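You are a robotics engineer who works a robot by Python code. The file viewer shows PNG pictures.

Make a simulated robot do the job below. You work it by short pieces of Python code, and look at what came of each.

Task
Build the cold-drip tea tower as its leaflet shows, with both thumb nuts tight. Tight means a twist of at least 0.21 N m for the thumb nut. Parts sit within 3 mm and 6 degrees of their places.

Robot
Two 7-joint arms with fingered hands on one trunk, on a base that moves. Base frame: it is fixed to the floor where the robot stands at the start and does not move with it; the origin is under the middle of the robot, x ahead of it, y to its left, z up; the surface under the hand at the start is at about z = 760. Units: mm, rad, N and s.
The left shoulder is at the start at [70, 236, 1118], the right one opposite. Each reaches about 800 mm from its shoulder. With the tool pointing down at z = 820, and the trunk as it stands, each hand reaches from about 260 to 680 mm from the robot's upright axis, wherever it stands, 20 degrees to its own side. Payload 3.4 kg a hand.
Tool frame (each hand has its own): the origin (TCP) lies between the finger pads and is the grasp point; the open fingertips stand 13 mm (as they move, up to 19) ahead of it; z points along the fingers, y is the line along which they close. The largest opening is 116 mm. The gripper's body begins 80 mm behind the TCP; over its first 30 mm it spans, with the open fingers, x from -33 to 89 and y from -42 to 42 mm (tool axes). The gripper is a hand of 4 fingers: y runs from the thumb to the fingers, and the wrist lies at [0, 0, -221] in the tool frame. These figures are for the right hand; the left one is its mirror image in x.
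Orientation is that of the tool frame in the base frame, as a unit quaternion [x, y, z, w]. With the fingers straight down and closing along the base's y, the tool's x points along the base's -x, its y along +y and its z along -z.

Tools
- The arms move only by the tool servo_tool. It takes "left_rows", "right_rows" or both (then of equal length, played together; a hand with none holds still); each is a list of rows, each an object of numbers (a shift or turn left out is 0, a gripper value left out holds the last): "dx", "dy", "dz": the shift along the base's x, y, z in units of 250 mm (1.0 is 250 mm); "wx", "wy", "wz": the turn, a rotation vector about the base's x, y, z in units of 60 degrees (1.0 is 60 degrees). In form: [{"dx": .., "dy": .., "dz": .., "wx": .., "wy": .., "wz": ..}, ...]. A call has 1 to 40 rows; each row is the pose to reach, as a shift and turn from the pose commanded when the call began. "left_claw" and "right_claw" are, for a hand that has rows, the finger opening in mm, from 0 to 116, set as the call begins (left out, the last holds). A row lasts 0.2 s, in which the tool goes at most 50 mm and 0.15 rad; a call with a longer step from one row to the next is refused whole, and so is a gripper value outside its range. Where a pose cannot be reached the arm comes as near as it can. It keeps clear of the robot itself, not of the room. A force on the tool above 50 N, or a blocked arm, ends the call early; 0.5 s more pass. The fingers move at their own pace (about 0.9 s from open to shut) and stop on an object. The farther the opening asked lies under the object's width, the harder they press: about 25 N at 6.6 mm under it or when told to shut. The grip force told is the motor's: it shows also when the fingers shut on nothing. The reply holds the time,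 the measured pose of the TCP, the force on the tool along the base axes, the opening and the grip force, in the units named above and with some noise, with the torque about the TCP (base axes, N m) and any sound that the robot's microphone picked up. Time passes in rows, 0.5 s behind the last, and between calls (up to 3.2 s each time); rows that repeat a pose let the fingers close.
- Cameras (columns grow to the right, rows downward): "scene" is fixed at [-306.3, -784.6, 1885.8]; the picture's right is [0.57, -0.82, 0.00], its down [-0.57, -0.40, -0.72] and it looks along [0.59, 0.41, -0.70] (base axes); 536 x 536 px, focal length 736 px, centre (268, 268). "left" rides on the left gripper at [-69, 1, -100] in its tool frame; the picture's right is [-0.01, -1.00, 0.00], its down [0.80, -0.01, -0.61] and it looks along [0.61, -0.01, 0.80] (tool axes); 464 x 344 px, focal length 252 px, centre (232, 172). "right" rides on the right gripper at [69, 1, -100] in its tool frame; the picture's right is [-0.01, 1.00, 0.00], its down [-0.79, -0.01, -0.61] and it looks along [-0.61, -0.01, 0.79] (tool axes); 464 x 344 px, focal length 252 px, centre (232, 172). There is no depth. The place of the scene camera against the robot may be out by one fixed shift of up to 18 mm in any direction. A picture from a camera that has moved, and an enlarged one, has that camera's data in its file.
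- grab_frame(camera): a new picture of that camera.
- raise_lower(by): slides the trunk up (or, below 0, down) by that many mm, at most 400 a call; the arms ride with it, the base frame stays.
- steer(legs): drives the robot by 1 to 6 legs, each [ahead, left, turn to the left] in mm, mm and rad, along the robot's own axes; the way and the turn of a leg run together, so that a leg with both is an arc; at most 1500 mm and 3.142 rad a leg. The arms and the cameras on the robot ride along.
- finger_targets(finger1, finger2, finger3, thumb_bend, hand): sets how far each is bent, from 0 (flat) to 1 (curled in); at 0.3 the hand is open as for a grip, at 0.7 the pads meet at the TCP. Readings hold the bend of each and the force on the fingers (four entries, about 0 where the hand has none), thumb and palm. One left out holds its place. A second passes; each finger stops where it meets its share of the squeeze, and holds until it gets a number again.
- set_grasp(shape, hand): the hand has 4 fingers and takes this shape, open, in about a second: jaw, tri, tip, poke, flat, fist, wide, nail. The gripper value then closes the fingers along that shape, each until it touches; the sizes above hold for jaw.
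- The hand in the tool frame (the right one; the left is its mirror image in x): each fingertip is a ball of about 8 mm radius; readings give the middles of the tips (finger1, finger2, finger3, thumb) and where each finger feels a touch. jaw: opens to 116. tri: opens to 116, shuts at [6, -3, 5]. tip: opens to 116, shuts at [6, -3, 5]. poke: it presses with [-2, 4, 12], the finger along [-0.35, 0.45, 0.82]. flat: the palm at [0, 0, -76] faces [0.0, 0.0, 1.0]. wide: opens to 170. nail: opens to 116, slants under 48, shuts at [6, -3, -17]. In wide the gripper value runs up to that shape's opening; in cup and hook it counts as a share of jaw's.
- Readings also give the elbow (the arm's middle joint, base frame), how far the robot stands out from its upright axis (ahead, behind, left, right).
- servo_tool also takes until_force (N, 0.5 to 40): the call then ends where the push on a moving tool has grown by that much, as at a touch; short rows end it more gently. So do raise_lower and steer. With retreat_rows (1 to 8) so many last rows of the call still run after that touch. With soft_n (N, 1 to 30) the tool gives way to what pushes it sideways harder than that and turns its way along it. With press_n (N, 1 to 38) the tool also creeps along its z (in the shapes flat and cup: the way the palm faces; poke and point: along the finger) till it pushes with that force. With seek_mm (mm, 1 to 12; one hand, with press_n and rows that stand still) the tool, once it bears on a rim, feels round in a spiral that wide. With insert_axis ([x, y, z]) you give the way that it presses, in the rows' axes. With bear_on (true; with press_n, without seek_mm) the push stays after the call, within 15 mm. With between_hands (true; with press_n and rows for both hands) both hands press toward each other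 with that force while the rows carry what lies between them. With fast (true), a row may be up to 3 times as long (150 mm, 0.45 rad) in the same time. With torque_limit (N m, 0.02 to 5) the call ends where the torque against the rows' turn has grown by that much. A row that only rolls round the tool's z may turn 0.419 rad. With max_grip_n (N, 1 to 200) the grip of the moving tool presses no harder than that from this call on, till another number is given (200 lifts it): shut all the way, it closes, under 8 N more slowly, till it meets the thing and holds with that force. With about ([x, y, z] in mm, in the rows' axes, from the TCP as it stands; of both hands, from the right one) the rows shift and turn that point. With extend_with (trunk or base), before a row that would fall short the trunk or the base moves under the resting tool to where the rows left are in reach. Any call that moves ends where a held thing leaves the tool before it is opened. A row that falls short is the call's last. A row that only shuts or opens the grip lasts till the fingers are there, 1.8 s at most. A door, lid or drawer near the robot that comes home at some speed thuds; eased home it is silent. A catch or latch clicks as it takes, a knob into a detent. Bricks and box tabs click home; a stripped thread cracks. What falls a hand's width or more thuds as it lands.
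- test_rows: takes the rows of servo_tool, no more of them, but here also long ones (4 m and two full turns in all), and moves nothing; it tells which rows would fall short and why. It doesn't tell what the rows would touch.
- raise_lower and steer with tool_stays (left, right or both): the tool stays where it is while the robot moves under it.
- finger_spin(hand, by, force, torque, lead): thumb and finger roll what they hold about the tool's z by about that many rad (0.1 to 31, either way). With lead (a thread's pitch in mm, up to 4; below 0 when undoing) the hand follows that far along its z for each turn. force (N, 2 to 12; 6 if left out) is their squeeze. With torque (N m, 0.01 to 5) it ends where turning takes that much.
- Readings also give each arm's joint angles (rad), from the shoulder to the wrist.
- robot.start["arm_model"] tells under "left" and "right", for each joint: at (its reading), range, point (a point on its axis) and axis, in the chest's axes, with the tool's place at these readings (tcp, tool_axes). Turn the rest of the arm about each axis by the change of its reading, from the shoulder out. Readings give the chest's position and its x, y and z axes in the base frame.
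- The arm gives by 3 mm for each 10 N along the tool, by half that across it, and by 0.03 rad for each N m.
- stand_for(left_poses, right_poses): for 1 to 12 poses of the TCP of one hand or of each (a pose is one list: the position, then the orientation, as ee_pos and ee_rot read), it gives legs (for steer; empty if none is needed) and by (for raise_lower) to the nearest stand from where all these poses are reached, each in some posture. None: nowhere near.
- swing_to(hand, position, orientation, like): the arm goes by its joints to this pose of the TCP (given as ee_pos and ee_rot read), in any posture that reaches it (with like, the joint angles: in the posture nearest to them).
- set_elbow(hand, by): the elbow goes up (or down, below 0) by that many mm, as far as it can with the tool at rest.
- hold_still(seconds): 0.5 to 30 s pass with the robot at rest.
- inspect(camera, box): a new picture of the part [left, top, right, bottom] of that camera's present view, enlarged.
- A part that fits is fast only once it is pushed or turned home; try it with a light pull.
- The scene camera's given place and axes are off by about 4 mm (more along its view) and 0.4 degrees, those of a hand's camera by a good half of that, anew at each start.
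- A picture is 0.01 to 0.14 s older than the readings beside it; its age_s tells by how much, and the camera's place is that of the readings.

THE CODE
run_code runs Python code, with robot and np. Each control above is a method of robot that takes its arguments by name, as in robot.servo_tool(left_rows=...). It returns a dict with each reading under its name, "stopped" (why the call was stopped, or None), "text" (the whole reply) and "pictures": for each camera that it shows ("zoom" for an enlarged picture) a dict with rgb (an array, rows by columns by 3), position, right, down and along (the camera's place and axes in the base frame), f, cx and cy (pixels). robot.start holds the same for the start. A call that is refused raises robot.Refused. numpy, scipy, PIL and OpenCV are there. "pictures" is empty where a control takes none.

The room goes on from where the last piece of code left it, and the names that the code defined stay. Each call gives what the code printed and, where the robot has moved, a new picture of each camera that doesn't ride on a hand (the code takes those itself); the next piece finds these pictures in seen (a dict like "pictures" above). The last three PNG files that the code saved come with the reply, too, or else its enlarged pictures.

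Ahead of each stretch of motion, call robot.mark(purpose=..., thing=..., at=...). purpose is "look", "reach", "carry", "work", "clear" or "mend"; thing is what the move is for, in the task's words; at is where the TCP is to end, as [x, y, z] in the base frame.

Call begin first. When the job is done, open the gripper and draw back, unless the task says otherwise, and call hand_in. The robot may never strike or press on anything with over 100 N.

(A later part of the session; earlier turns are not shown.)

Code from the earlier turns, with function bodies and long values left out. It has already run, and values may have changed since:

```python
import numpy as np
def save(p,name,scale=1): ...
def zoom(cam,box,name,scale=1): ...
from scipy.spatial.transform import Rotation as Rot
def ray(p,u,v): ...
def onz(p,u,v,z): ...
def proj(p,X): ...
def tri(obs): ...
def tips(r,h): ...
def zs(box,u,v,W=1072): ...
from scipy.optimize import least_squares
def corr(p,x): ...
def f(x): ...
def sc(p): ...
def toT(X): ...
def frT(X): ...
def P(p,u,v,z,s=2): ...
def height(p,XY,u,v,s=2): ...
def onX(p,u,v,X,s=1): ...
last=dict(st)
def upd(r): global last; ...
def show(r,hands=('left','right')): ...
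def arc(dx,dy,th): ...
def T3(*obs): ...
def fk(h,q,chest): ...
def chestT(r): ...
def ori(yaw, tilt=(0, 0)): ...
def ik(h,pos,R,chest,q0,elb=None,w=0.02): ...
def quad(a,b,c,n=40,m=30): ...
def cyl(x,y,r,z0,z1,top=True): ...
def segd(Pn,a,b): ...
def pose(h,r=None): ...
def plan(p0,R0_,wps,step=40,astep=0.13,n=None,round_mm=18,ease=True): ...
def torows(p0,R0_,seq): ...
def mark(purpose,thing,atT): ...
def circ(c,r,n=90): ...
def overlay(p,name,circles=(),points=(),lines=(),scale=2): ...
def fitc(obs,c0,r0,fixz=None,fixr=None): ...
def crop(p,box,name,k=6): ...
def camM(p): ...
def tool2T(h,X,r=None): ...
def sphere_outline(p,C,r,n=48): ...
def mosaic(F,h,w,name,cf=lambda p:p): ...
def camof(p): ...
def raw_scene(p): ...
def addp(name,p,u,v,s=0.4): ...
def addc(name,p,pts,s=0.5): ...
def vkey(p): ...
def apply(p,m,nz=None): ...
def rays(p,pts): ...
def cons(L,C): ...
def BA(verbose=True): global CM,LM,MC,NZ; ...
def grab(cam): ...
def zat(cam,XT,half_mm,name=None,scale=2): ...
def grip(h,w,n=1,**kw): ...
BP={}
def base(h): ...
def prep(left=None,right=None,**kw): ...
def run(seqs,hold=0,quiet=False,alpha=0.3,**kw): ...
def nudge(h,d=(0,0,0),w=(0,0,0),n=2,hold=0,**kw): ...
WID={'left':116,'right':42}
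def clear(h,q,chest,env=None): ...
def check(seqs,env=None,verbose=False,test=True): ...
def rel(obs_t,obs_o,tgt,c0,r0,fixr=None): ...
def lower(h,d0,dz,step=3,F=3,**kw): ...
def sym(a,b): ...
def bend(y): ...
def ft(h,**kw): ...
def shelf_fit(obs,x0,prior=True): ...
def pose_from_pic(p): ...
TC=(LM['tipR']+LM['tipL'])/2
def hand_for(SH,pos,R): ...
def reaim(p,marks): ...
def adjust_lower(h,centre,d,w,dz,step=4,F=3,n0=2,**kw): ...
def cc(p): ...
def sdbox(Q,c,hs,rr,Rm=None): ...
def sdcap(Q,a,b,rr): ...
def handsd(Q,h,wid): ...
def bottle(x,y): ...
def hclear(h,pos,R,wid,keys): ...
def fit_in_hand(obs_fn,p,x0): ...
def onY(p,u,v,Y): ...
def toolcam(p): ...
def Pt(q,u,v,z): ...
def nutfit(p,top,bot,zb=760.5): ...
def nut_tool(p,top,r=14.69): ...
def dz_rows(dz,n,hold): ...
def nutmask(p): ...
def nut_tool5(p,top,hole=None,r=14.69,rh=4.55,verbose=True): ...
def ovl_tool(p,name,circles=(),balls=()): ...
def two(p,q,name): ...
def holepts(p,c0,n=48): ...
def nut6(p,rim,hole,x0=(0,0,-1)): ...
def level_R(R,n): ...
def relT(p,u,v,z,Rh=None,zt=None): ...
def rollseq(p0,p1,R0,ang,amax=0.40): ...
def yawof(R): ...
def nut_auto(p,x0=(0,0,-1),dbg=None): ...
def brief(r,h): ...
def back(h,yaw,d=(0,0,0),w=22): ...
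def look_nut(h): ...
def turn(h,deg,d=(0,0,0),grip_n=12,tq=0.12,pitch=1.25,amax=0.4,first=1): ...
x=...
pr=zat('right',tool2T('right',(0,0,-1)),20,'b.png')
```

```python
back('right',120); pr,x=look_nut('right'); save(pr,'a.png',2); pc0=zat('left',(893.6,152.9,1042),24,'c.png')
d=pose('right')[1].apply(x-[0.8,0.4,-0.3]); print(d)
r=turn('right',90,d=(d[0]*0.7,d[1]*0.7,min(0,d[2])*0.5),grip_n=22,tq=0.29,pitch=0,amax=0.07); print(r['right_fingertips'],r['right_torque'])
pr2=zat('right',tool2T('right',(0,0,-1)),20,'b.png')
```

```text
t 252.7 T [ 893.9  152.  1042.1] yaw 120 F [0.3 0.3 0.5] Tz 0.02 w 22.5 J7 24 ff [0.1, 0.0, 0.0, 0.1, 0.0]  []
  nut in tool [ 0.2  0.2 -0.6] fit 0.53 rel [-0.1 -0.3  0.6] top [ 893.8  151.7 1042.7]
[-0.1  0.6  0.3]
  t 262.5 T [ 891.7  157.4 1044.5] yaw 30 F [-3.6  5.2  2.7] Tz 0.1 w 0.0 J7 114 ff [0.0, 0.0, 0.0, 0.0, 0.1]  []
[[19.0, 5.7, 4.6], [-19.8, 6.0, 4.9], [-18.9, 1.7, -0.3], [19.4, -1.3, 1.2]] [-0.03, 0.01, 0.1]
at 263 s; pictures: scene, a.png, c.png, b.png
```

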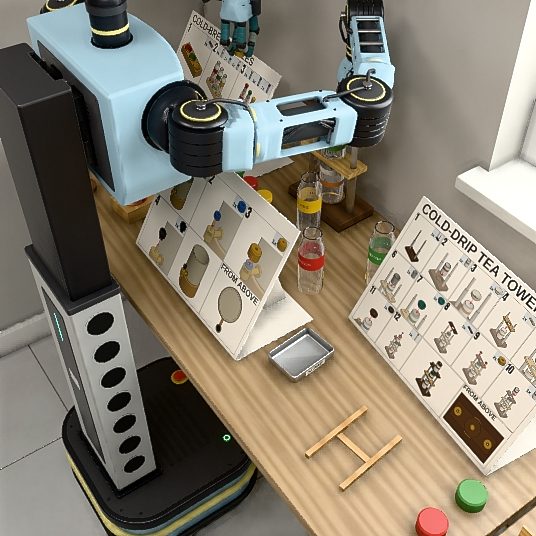

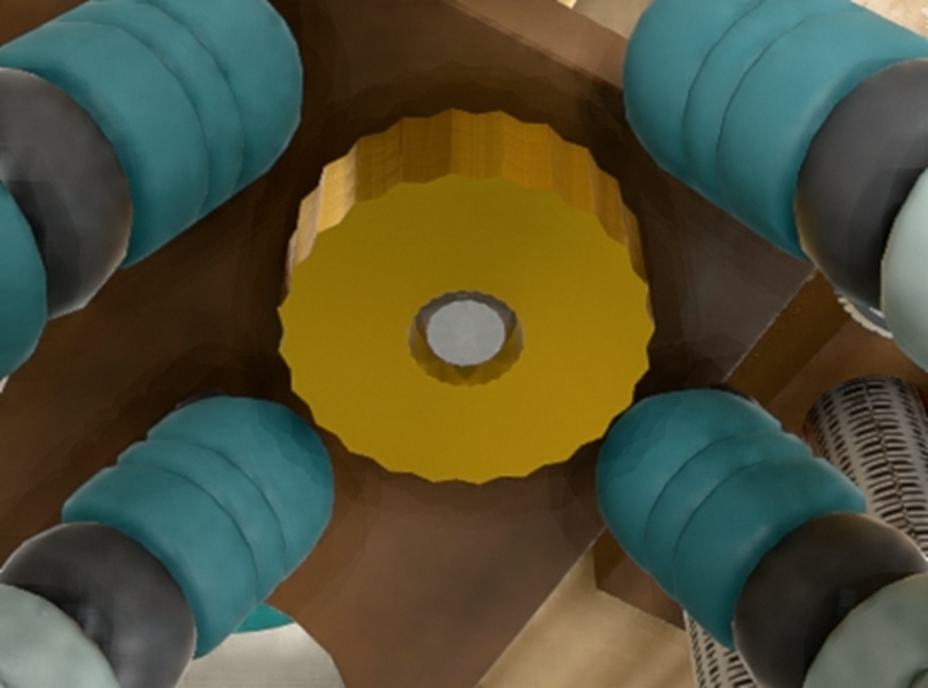

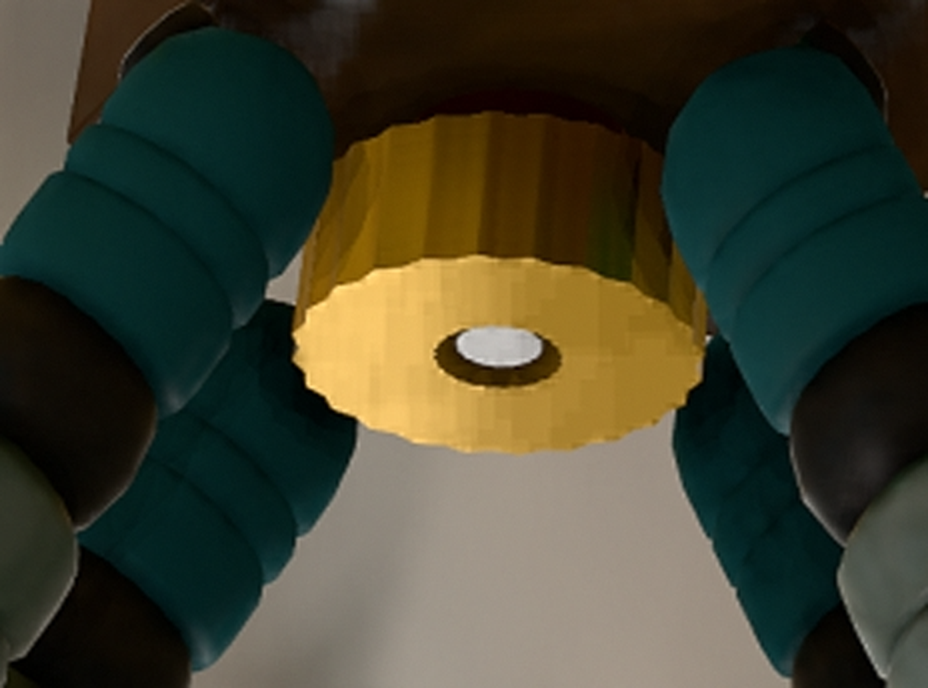

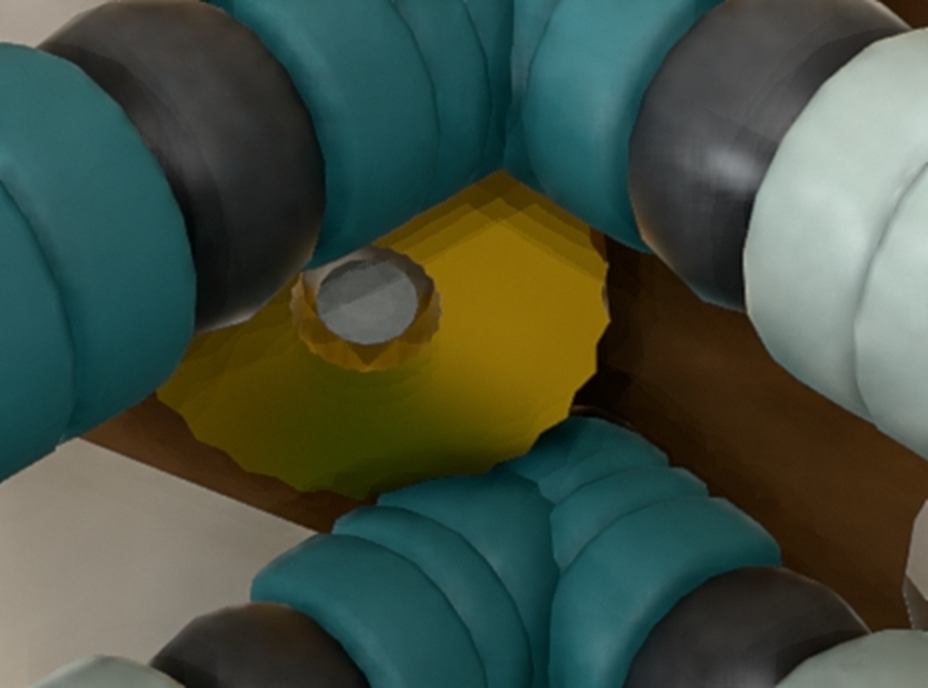

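```python
pc1=zat('left',(893.6,152.9,1042),24,'a.png')
mark('mend','right thumb nut',(894.3,134,1042))
NRc=np.array([894.4,153.3,1042.4])
Rp=ori(110); pp=NRc-Rp.apply([-19,0,-0.3]); print(pp)
p0,R0=base('right'); print(p0,yawof(R0))
s1=[(p0+[0,0,0.5],R0)]+plan(p0+[0,0,0.5],R0,[(pp,Rp)],step=20,astep=0.14)
sq={'right':s1}; WID['right']=42; check(sq)
r=run(sq,right_claw=42); print(r['right_fingertips'])
pr=zat('right',tool2T('right',(-19,0,-1)),26,'b.png'); pc=zat('left',(893.6,152.9,1042),24,'c.png')
print(nut_auto(pr,(-19,0,-1)))
```

```text
[ 900.9  135.4 1042.1]
[ 893.4  152.6 1042.3] 29.99999999999996
right 13 rows; min clear [((8, 'f-191', 'posts'), 7, np.float64(0.0)), ((8, 'f-191', 'posts'), 8, np.float64(0.0)), ((8, 'f-191', 'posts'), 9, np.float64(0.0))] max err 0.0 end q [ 86.  21. -84.  73. -94.  93.  31.] elbow [ 689.  -83. 1247.]
test: ['every row is in reach']
t 268.3 stopped None
right T [ 900.6  136.8 1046.8] yaw 109.9 tilt(mrad) [15.2 -0.4] F [-4.7 -0.9 11.7] Tq(Nmm) [ -73.7 -432.9  -70. ] w 43.4 gf 0.0
   elbow [ 687.7  -86.1 1249.1] q(deg) [ 87.   21.2 -83.8  73.6 -94.9  93.7  32.2] ff [0.0, 0.0, 0.0, 0.1, 14.4, 0.1]
robot T [356.2 221.5] hd 0.06 chest [ 353.8  222.9 1260.6]
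  >> right joints allow a turn about the tool's z of: [2.443, -3.491]
[[19.2, 29.2, 4.8], [-19.4, 29.0, 4.6], [-18.4, -29.8, 4.2], [17.9, -33.1, 5.5]]
(array([ -2.3,  -8.3, -34.6]), 0.08281573498964803)
at 268 s; pictures: scene, a.png, b.png, c.png
```

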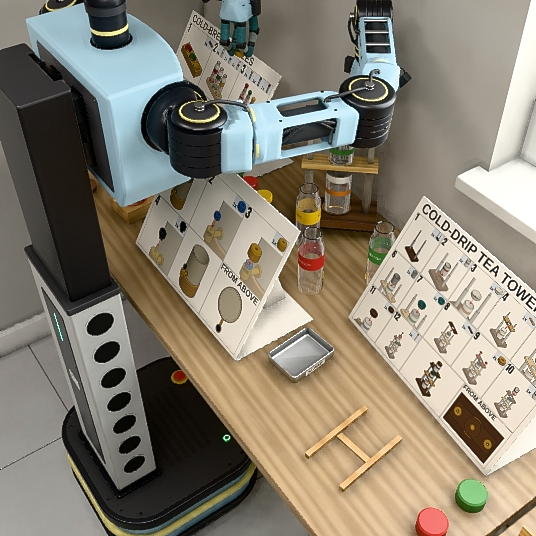

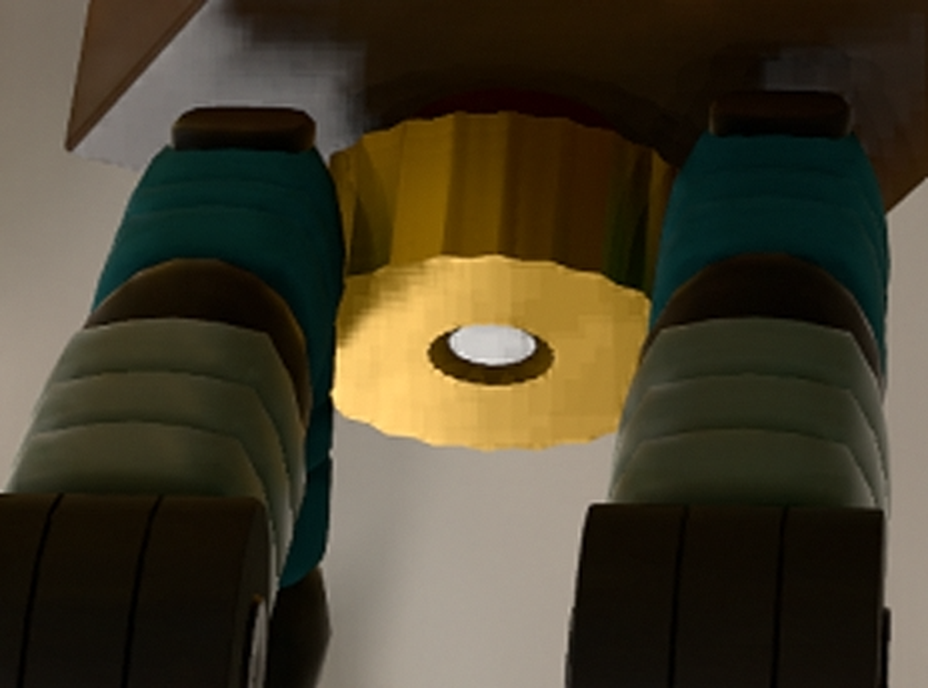

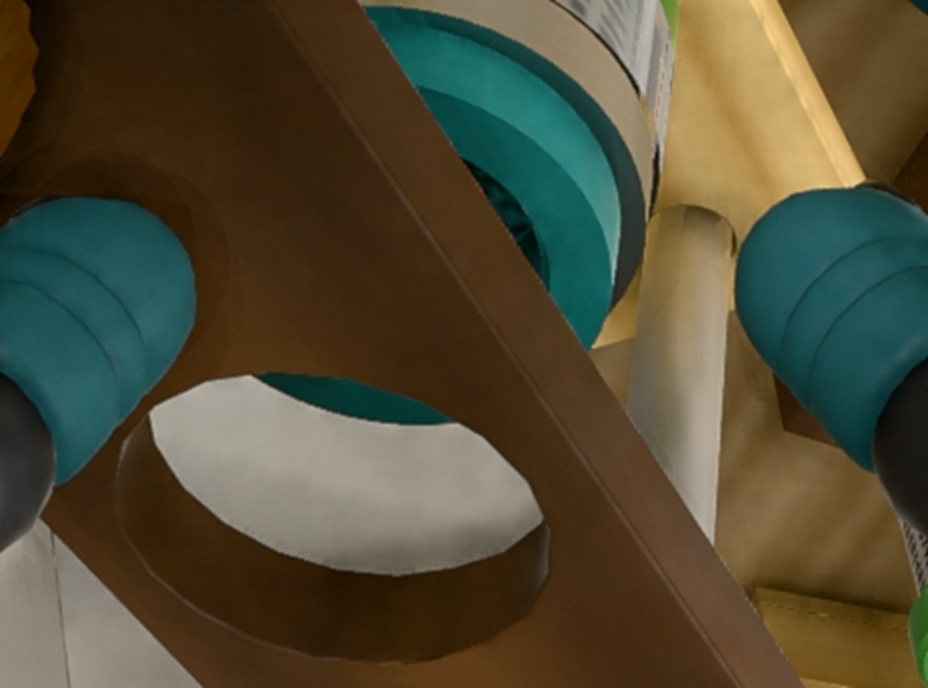

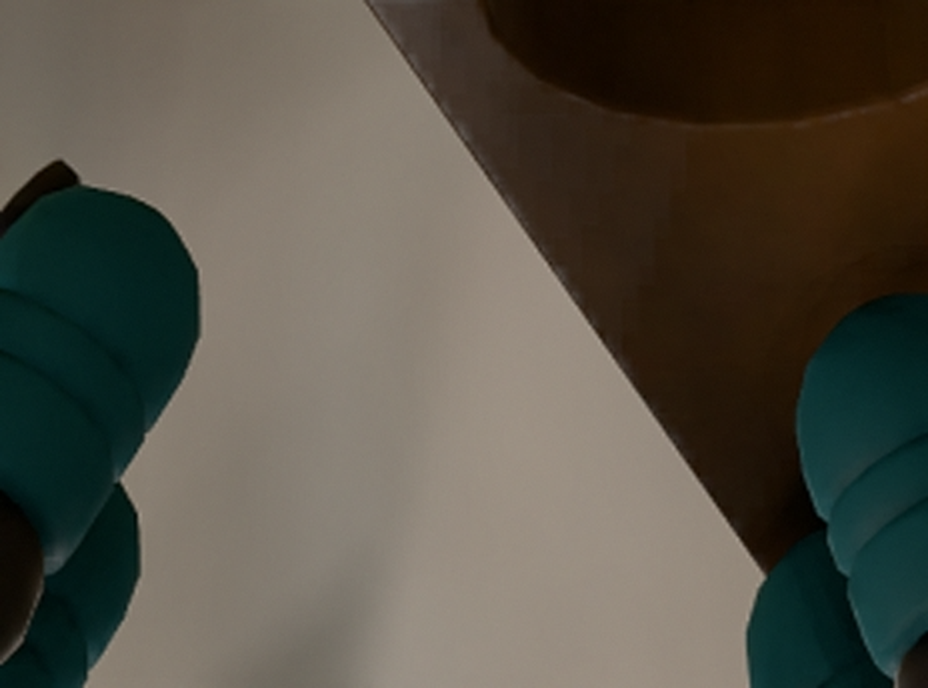

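```python
print(last['text'])
ps=zat('scene',(880,180,860),170,'a.png')
gl=grab('left'); gr=grab('right'); two(gl,gr,'b.png')
pr=zat('right',tool2T('right',(15,-25,5)),45,'c.png')
```

```text
time: 268.3
left_ee_pos: [872.7, 122.2, 1116.1]
left_ee_rot: [0.775, -0.632, 0.002, -0.001]
left_wrist_force: [0.0, 0.6, -0.9]
left_torque: [-0.01, -0.04, 0.01]
left_grip_width: 0.0
left_gripper_force: 13.7
left_shape: tip
left_bend: [0.72, 0.74, 0.71, 0.75]
left_finger forces: [0.1, 0.0, 0.1, 0.0, 0.1, 0.0]
left_fingertips: [[-18.6, 4.9, 2.8], [19.3, 1.9, 0.4], [19.1, -6.4, 4.2], [-19.1, -2.2, 2.6]]
left_joint angles: [1.773, 0.951, -1.555, 1.991, -1.393, 1.684, 1.604]
left_elbow: [795.8, 415.0, 1298.7]
right_ee_pos: [891.8, -185.7, 1046.8]
right_ee_rot: [-0.704, 0.71, -0.007, 0.003]
right_wrist_force: [-4.7, 0.8, 11.7]
right_torque: [-0.22, -0.38, -0.07]
right_grip_width: 43.4
right_gripper_force: 0.0
right_shape: tip
right_bend: [0.55, 0.56, 0.56, 0.55]
right_finger forces: [0.0, 0.0, 0.0, 0.1, 14.4, 0.1]
right_fingertips: [[19.2, 29.2, 4.8], [-19.4, 29.0, 4.6], [-18.4, -29.8, 4.2], [17.9, -33.1, 5.5]]
right_touch: [-, -, -, [18.7, -35.9, 11.2]]
right_joint angles: [1.518, 0.37, -1.463, 1.285, -1.656, 1.635, 0.562]
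right_elbow: [614.6, -320.4, 1249.1]
right joints allow a turn about the tool's z of: [2.443, -3.491]
trunk travel left (down, up): [-767.0, 173.0]
robot x, y, heading: [411.1, 83.4, -0.355]
stands out: [616.0, 263.0, 506.0, 376.0]
chest position: [409.3, 85.6, 1260.6]
chest axes: [[0.9382, -0.346, -0.0005], [0.346, 0.9382, -0.0006], [0.0007, 0.0004, 1.0]]
at 268 s; pictures: a.png, b.png, c.png
```

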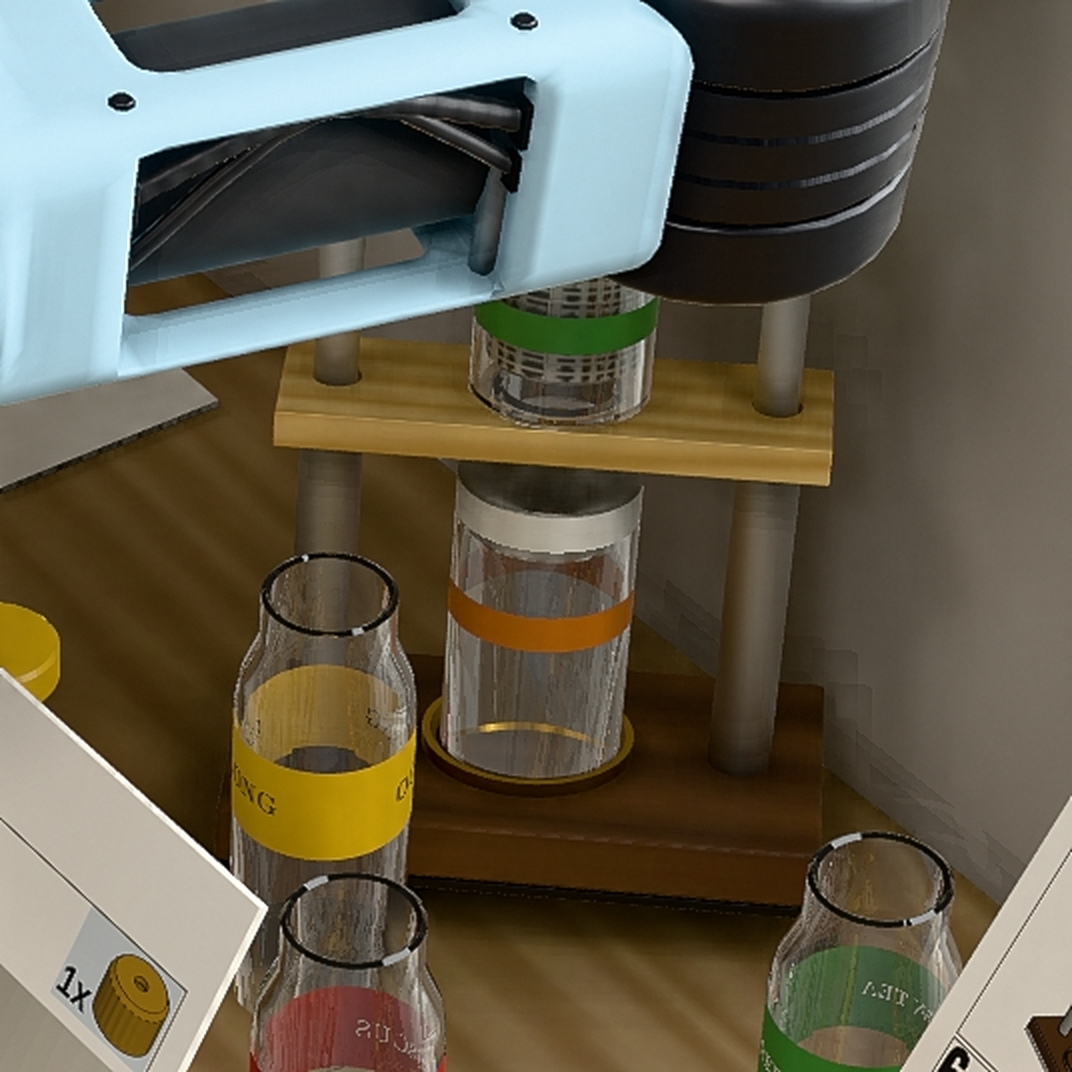

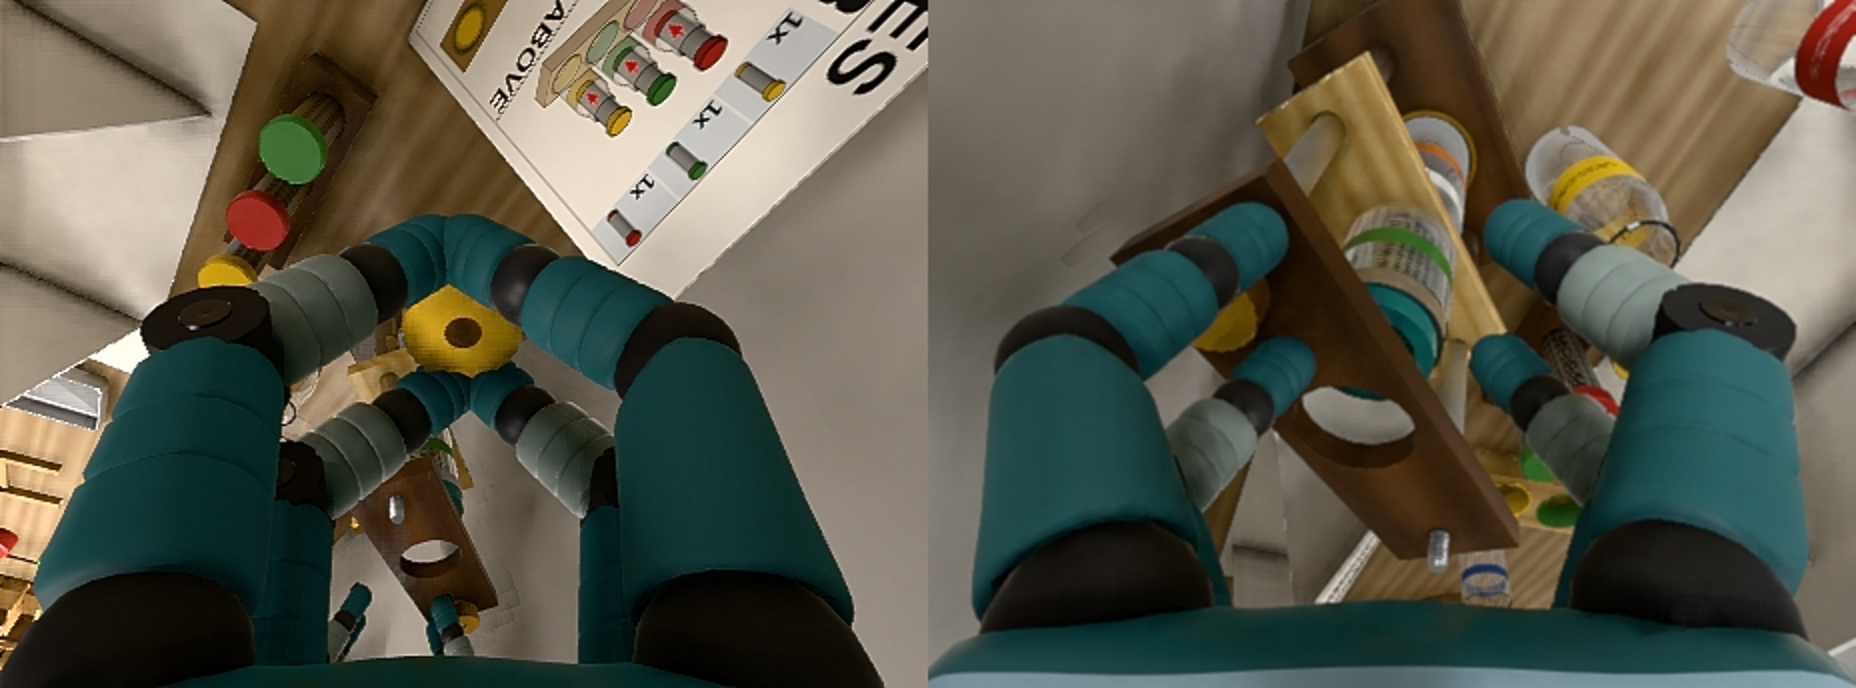

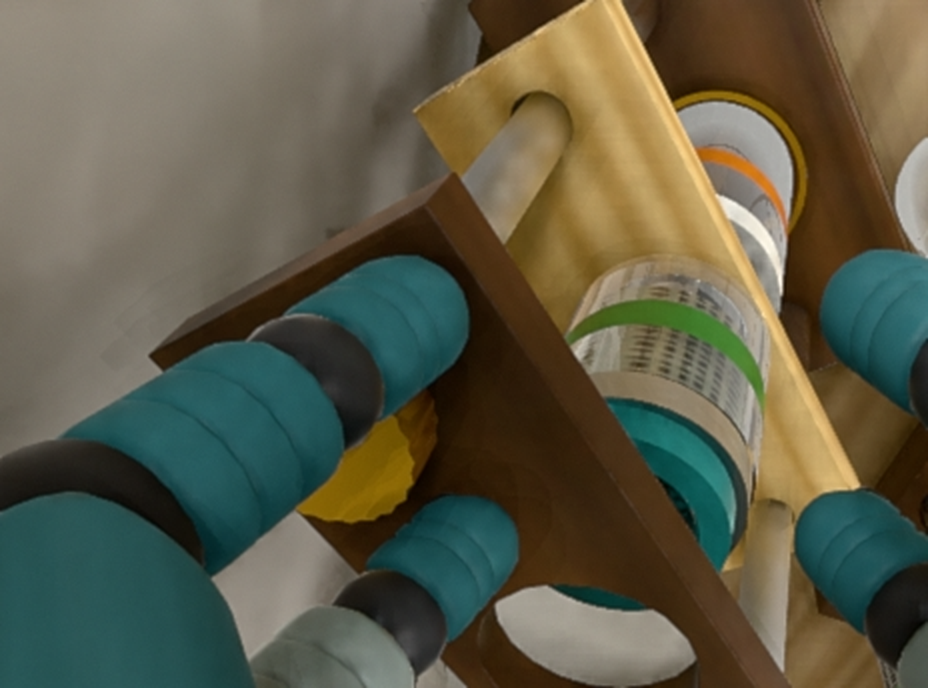

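```python
for k,v in LM.items(): print(k,np.round(v,1))
print(TC)
pA=zat('right',(900,180,1026),75,'a.png'); pB=zat('left',(890,190,1026),85,'b.png'); pS=zat('scene',(885,170,800),125,'c.png')
```

```text
bc1 [893.  -10.  810.7]
bc2 [894.6 -59.3 810.7]
bc3 [942.1  -8.2 810.7]
bc4 [943.9 -57.4 810.6]
blk [918.1 -33.7 810.7]
grim [904.9  67.  833. ]
ndl [918.8 -31.2 879.1]
sh0 [ 450.4 -279.5  784. ]
sh1 [ 540.  -269.2  784.1]
sh1L [892.4 288.5 899.7]
sh1R [893.6 152.9 899.7]
sh2 [ 565.  -249.6  784.3]
sh2L [ 892.5  288.6 1015. ]
sh2R [ 893.6  152.9 1015.1]
sh3 [ 475.9 -259.4  783.6]
sh4 [ 510.2 -255.7  783.2]
teal [682.1  95.3 781. ]
tipL [ 892.5  288.6 1041.4]
tipR [ 893.6  152.9 1041.4]
yinf [693.  214.1 878.5]
[ 893.   220.8 1041.4]
at 268 s; pictures: a.png, b.png, c.png
```

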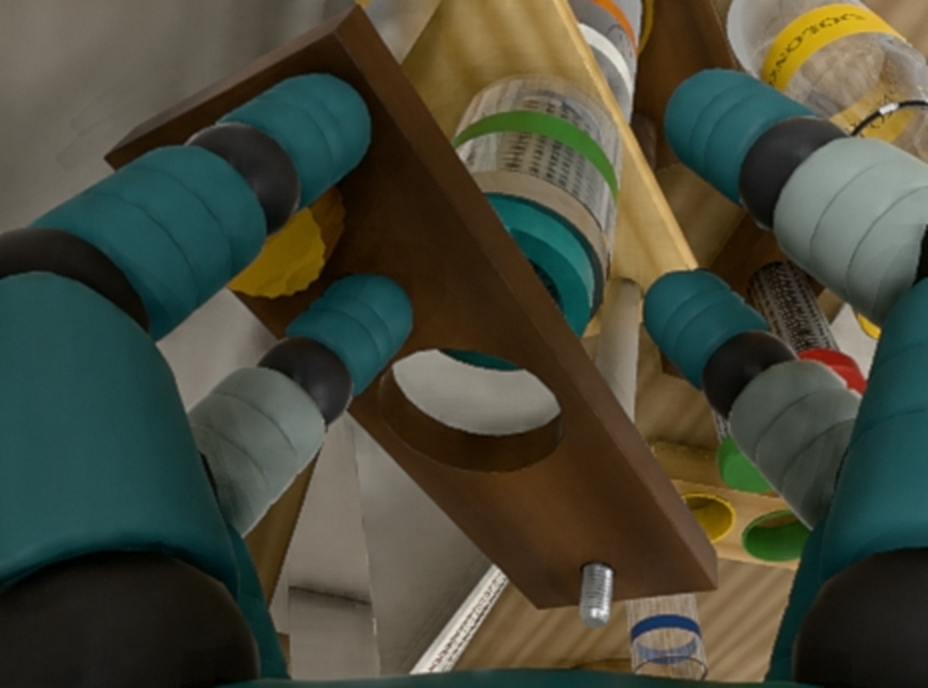

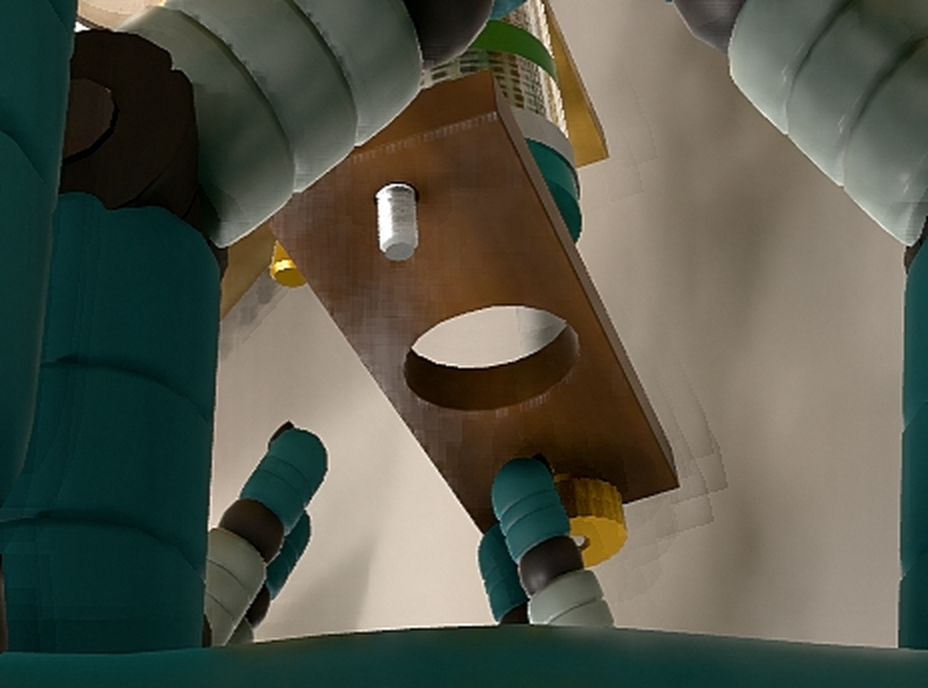

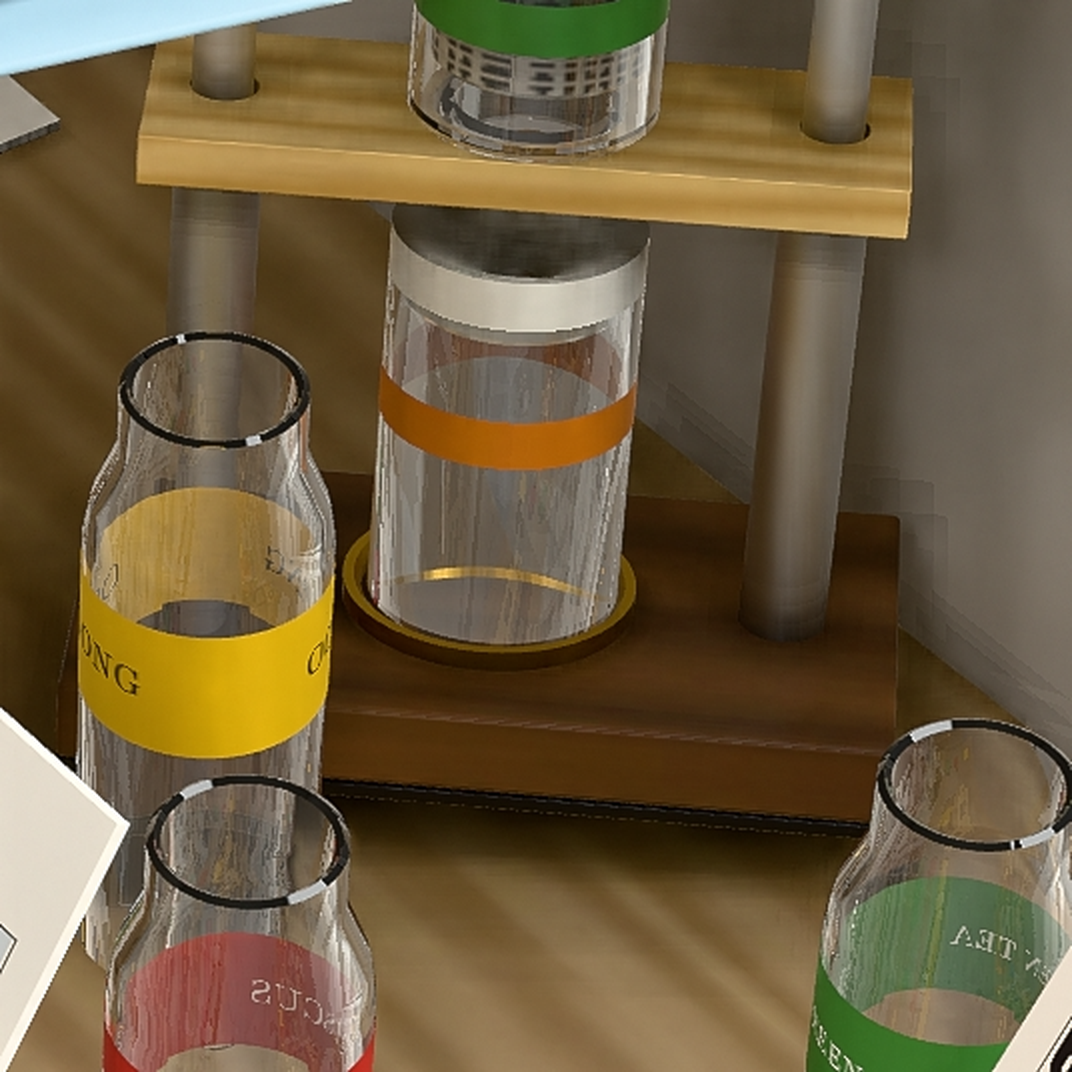

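```python
def tower_fit(obs,x0=(900,190,760.5,0,0,50),flat=False):
    """obs: (picture, point in tower frame, u, v). tower frame: a toward wall, b left, z up from the base's underside"""
    def RR(x): return Rot.from_rotvec(np.radians([0,0,0] if flat else [x[3],x[4],0]))*Rot.from_euler('z',x[5],degrees=True)
    def f(x):
        R=RR(x); e=[]; o0=np.array([x[0],x[1],760.5 if flat else x[2]])
        for q,X,u,v in obs:
            o,d=ray(q,u/2,v/2); w=frT(o0+R.apply(X))-o; e+=list(w-d*(w@d))
        return e+([x[2]-760.5,x[3],x[4]] if flat else [])
    s=least_squares(f,x0); x=s.x; R=RR(x); up=R.apply([0,0,1])
    print('tower origin',x[:3].round(1),'yaw %.1f'%x[5],'tilt %.2f deg toward az %.0f'%(np.degrees(np.arccos(up[2])),np.degrees(np.arctan2(up[1],up[0]))),'res',np.linalg.norm(np.reshape(s.fun[:3*len(obs)],(-1,3)),axis=1).round(1))
    return x[:3].copy(),R
qa,qb,qs=cc(pA),cc(pB),cc(pS); H=266.1; W_=27.7; L_=84.3
obs=[(qa,(-W_,-L_,H),337,30),(qa,(W_,-L_,H),106,157),(qa,(-W_,L_,H),718,589),(qa,(W_,L_,H),537,609),(qa,(0,67.8,280.8),596,617),
     (qb,(W_,L_,H),497,112),(qb,(W_,-L_,H),679,488),(qb,(0,67.8,280.8),400,251),
     (qs,(-W_,L_,151),139,137),(qs,(-W_,-L_,151),911,190),(qs,(W_,-L_,151),912,79),(qs,(W_,L_,151),157,41)]
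To,TR=tower_fit(obs)
for nm,X in (('nut',(0,-67.8,281.9)),('tipL',(0,67.8,280.8)),('c+-',(W_,-L_,H)),('c--',(-W_,-L_,H)),('c++',(W_,L_,H)),('c-+',(-W_,L_,H))): print(nm,To+TR.apply(X))
def inTower(q,u,v,z):
    o,d=ray(q,u/2,v/2); o=TR.inv().apply(toT(o)-To); d=TR.inv().apply(toT(d)); return o+d*(z-o[2])/d[2]
for z in (16,20,24): print(z,inTower(qs,897,517,z),inTower(qs,895,752,z),inTower(qs,57,690,z),inTower(qs,490,590,z+5))
print('thumb touch',tool2T('right',(18.7,-35.9,11.2)),TR.inv().apply(tool2T('right',(18.7,-35.9,11.2))-To))
for t in last['right_fingertips']: print(TR.inv().apply(tool2T('right',t)-To))
```

```text
tower origin [864.1 161.2 768.5] yaw 47.9 tilt 9.73 deg toward az 49 res [1.  0.6 0.2 0.9 1.2 0.8 0.5 0.7 1.  0.8 0.9 2.3]
nut [ 946.   151.5 1046.5]
tipL [ 845.2  242.2 1045.2]
c+- [ 974.8  158.7 1026.3]
c-- [ 938.2  118.1 1035.6]
c++ [ 849.6  271.6 1026. ]
c-+ [ 813.   231.1 1035.4]
16 [ 72.2 -94.   16. ] [-38.2 -94.   16. ] [-38.9  97.4  16. ] [13.5  0.9 21. ]
20 [ 64.9 -93.6  20. ] [-45.  -93.7  20. ] [-45.7  96.9  20. ] [ 6.4  0.8 25. ]
24 [ 57.6 -93.3  24. ] [-51.8 -93.3  24. ] [-52.5  96.4  24. ] [-0.7  0.7 29. ]
thumb touch [ 940.9  131.4 1036.2] [-16.3 -77.4 268.6]
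[-74.2 -47.2 264.3]
[-56.1 -13.2 267.5]
[ -5.6 -41.7 277.3]
[-19.4 -75.3 273.9]
at 268 s; pictures: none, as the robot has not moved
```

```python
print('yellow rim',P(qs,214,389,916),'red',P(qs,248,841,916),'green',P(qs,980,785,916))
pY=zat('right',(770,120,840),110,'a.png')
pS2=zat('scene',(770,120,830),130,'b.png')
pZ=zat('left',(770,120,840),140,'c.png')
```

```text
yellow rim [764.4 142.5 916. ] red [681.9  22.2 916. ] green [812.2 -49.  916. ]
at 268 s; pictures: a.png, b.png, c.png
```

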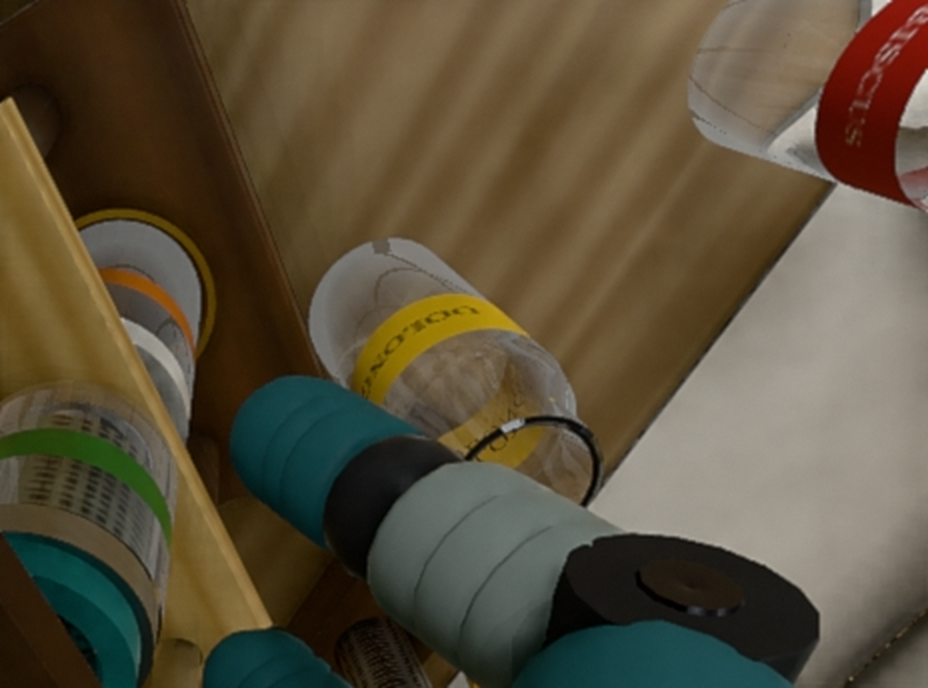

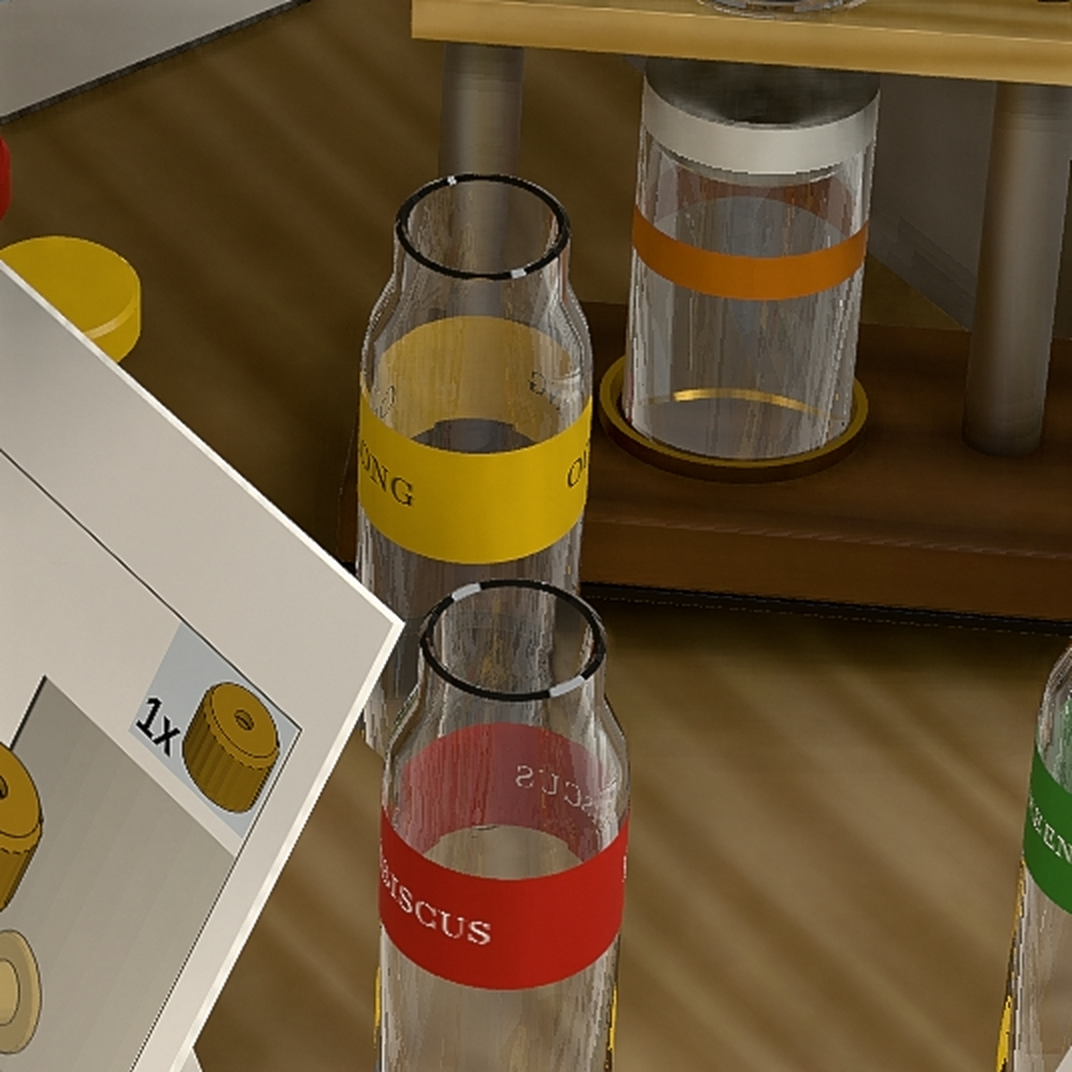

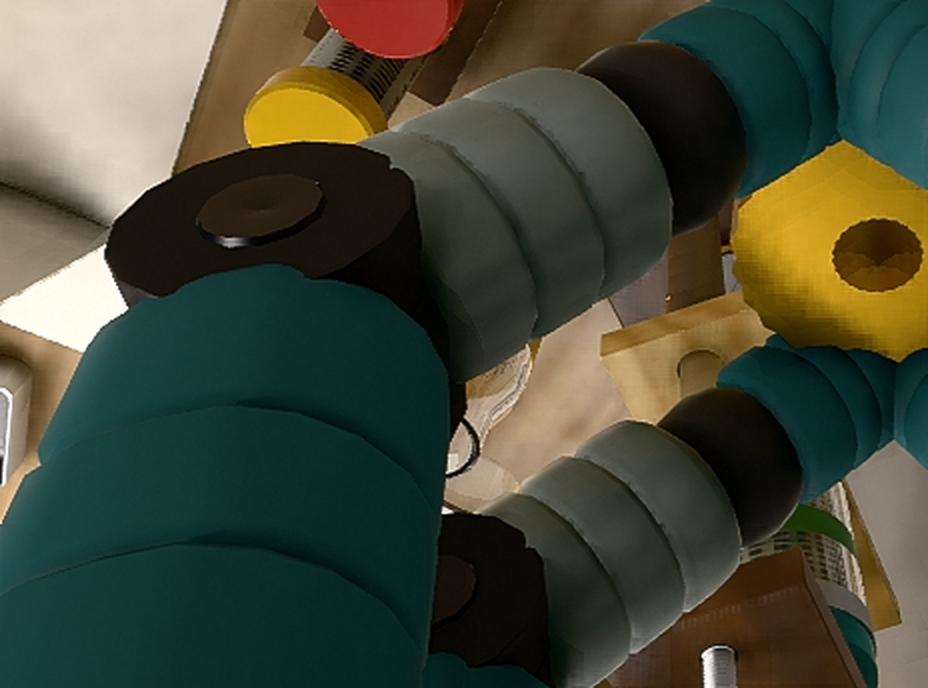

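```python
piv=To+TR.apply([54,0,0]); piv[2]=760.5; Rz0=Rot.from_euler('z',47.9,degrees=True); axb=Rz0.apply([0,1,0])
def thumbpath(th): return piv+Rot.from_rotvec(axb*np.radians(th)).apply(Rz0.apply(np.array([-20.6,-76.2,276.0])-[54,0,0]))-Rp.apply([19,-29.3,4.8])
print(thumbpath(9.7),thumbpath(3),thumbpath(0),pp,pose('right')[0])
BP['right']=(pp.copy(),Rp)
ths=[9.6,9.3,8.7,7.9,7.0,6.1,5.2,4.3,3.6,3.1]
sq={'right':[(thumbpath(t),Rp) for t in ths]}
mark('mend','tea tower',thumbpath(0))
r=run(sq,alpha=0); print(r['right_fingertips'],r.get('right_touch'))
pA=zat('right',(880,160,1026),85,'a.png'); pB=zat('left',(870,170,1026),85,'b.png'); pS=zat('scene',(850,150,830),140,'c.png')
```

```text
[ 904.2  137.4 1049.9] [ 882.   112.9 1044.8] [ 872.3  102.1 1041.3] [ 900.9  135.4 1042.1] [ 900.6  136.8 1046.8]
t 271.0 stopped None
right T [ 884.4  112.3 1045.3] yaw 109.9 tilt(mrad) [ 1.  -2.7] F [-0.9 -3.9  0.8] Tq(Nmm) [   8.1  -50.3 -150. ] w 40.4 gf 0.1
   elbow [ 678.7 -115.6 1250.3] q(deg) [ 86.4  27.6 -83.4  81.8 -94.1  94.4  34.2] ff [0.0, 0.2, 1.1, 0.0, 5.0, 0.0]
robot T [356.2 221.5] hd 0.06 chest [ 356.1  221.7 1259.6]
  >> right joints allow a turn about the tool's z of: [2.443, -3.491]
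[[19.2, 29.2, 4.8], [-19.4, 29.0, 4.6], [-19.0, -29.3, 4.8], [19.3, -27.7, 5.0]] [None, None, [-12.6, -33.0, 2.6], [13.1, -35.1, 2.2]]
at 271 s; pictures: scene, a.png, b.png, c.png
```

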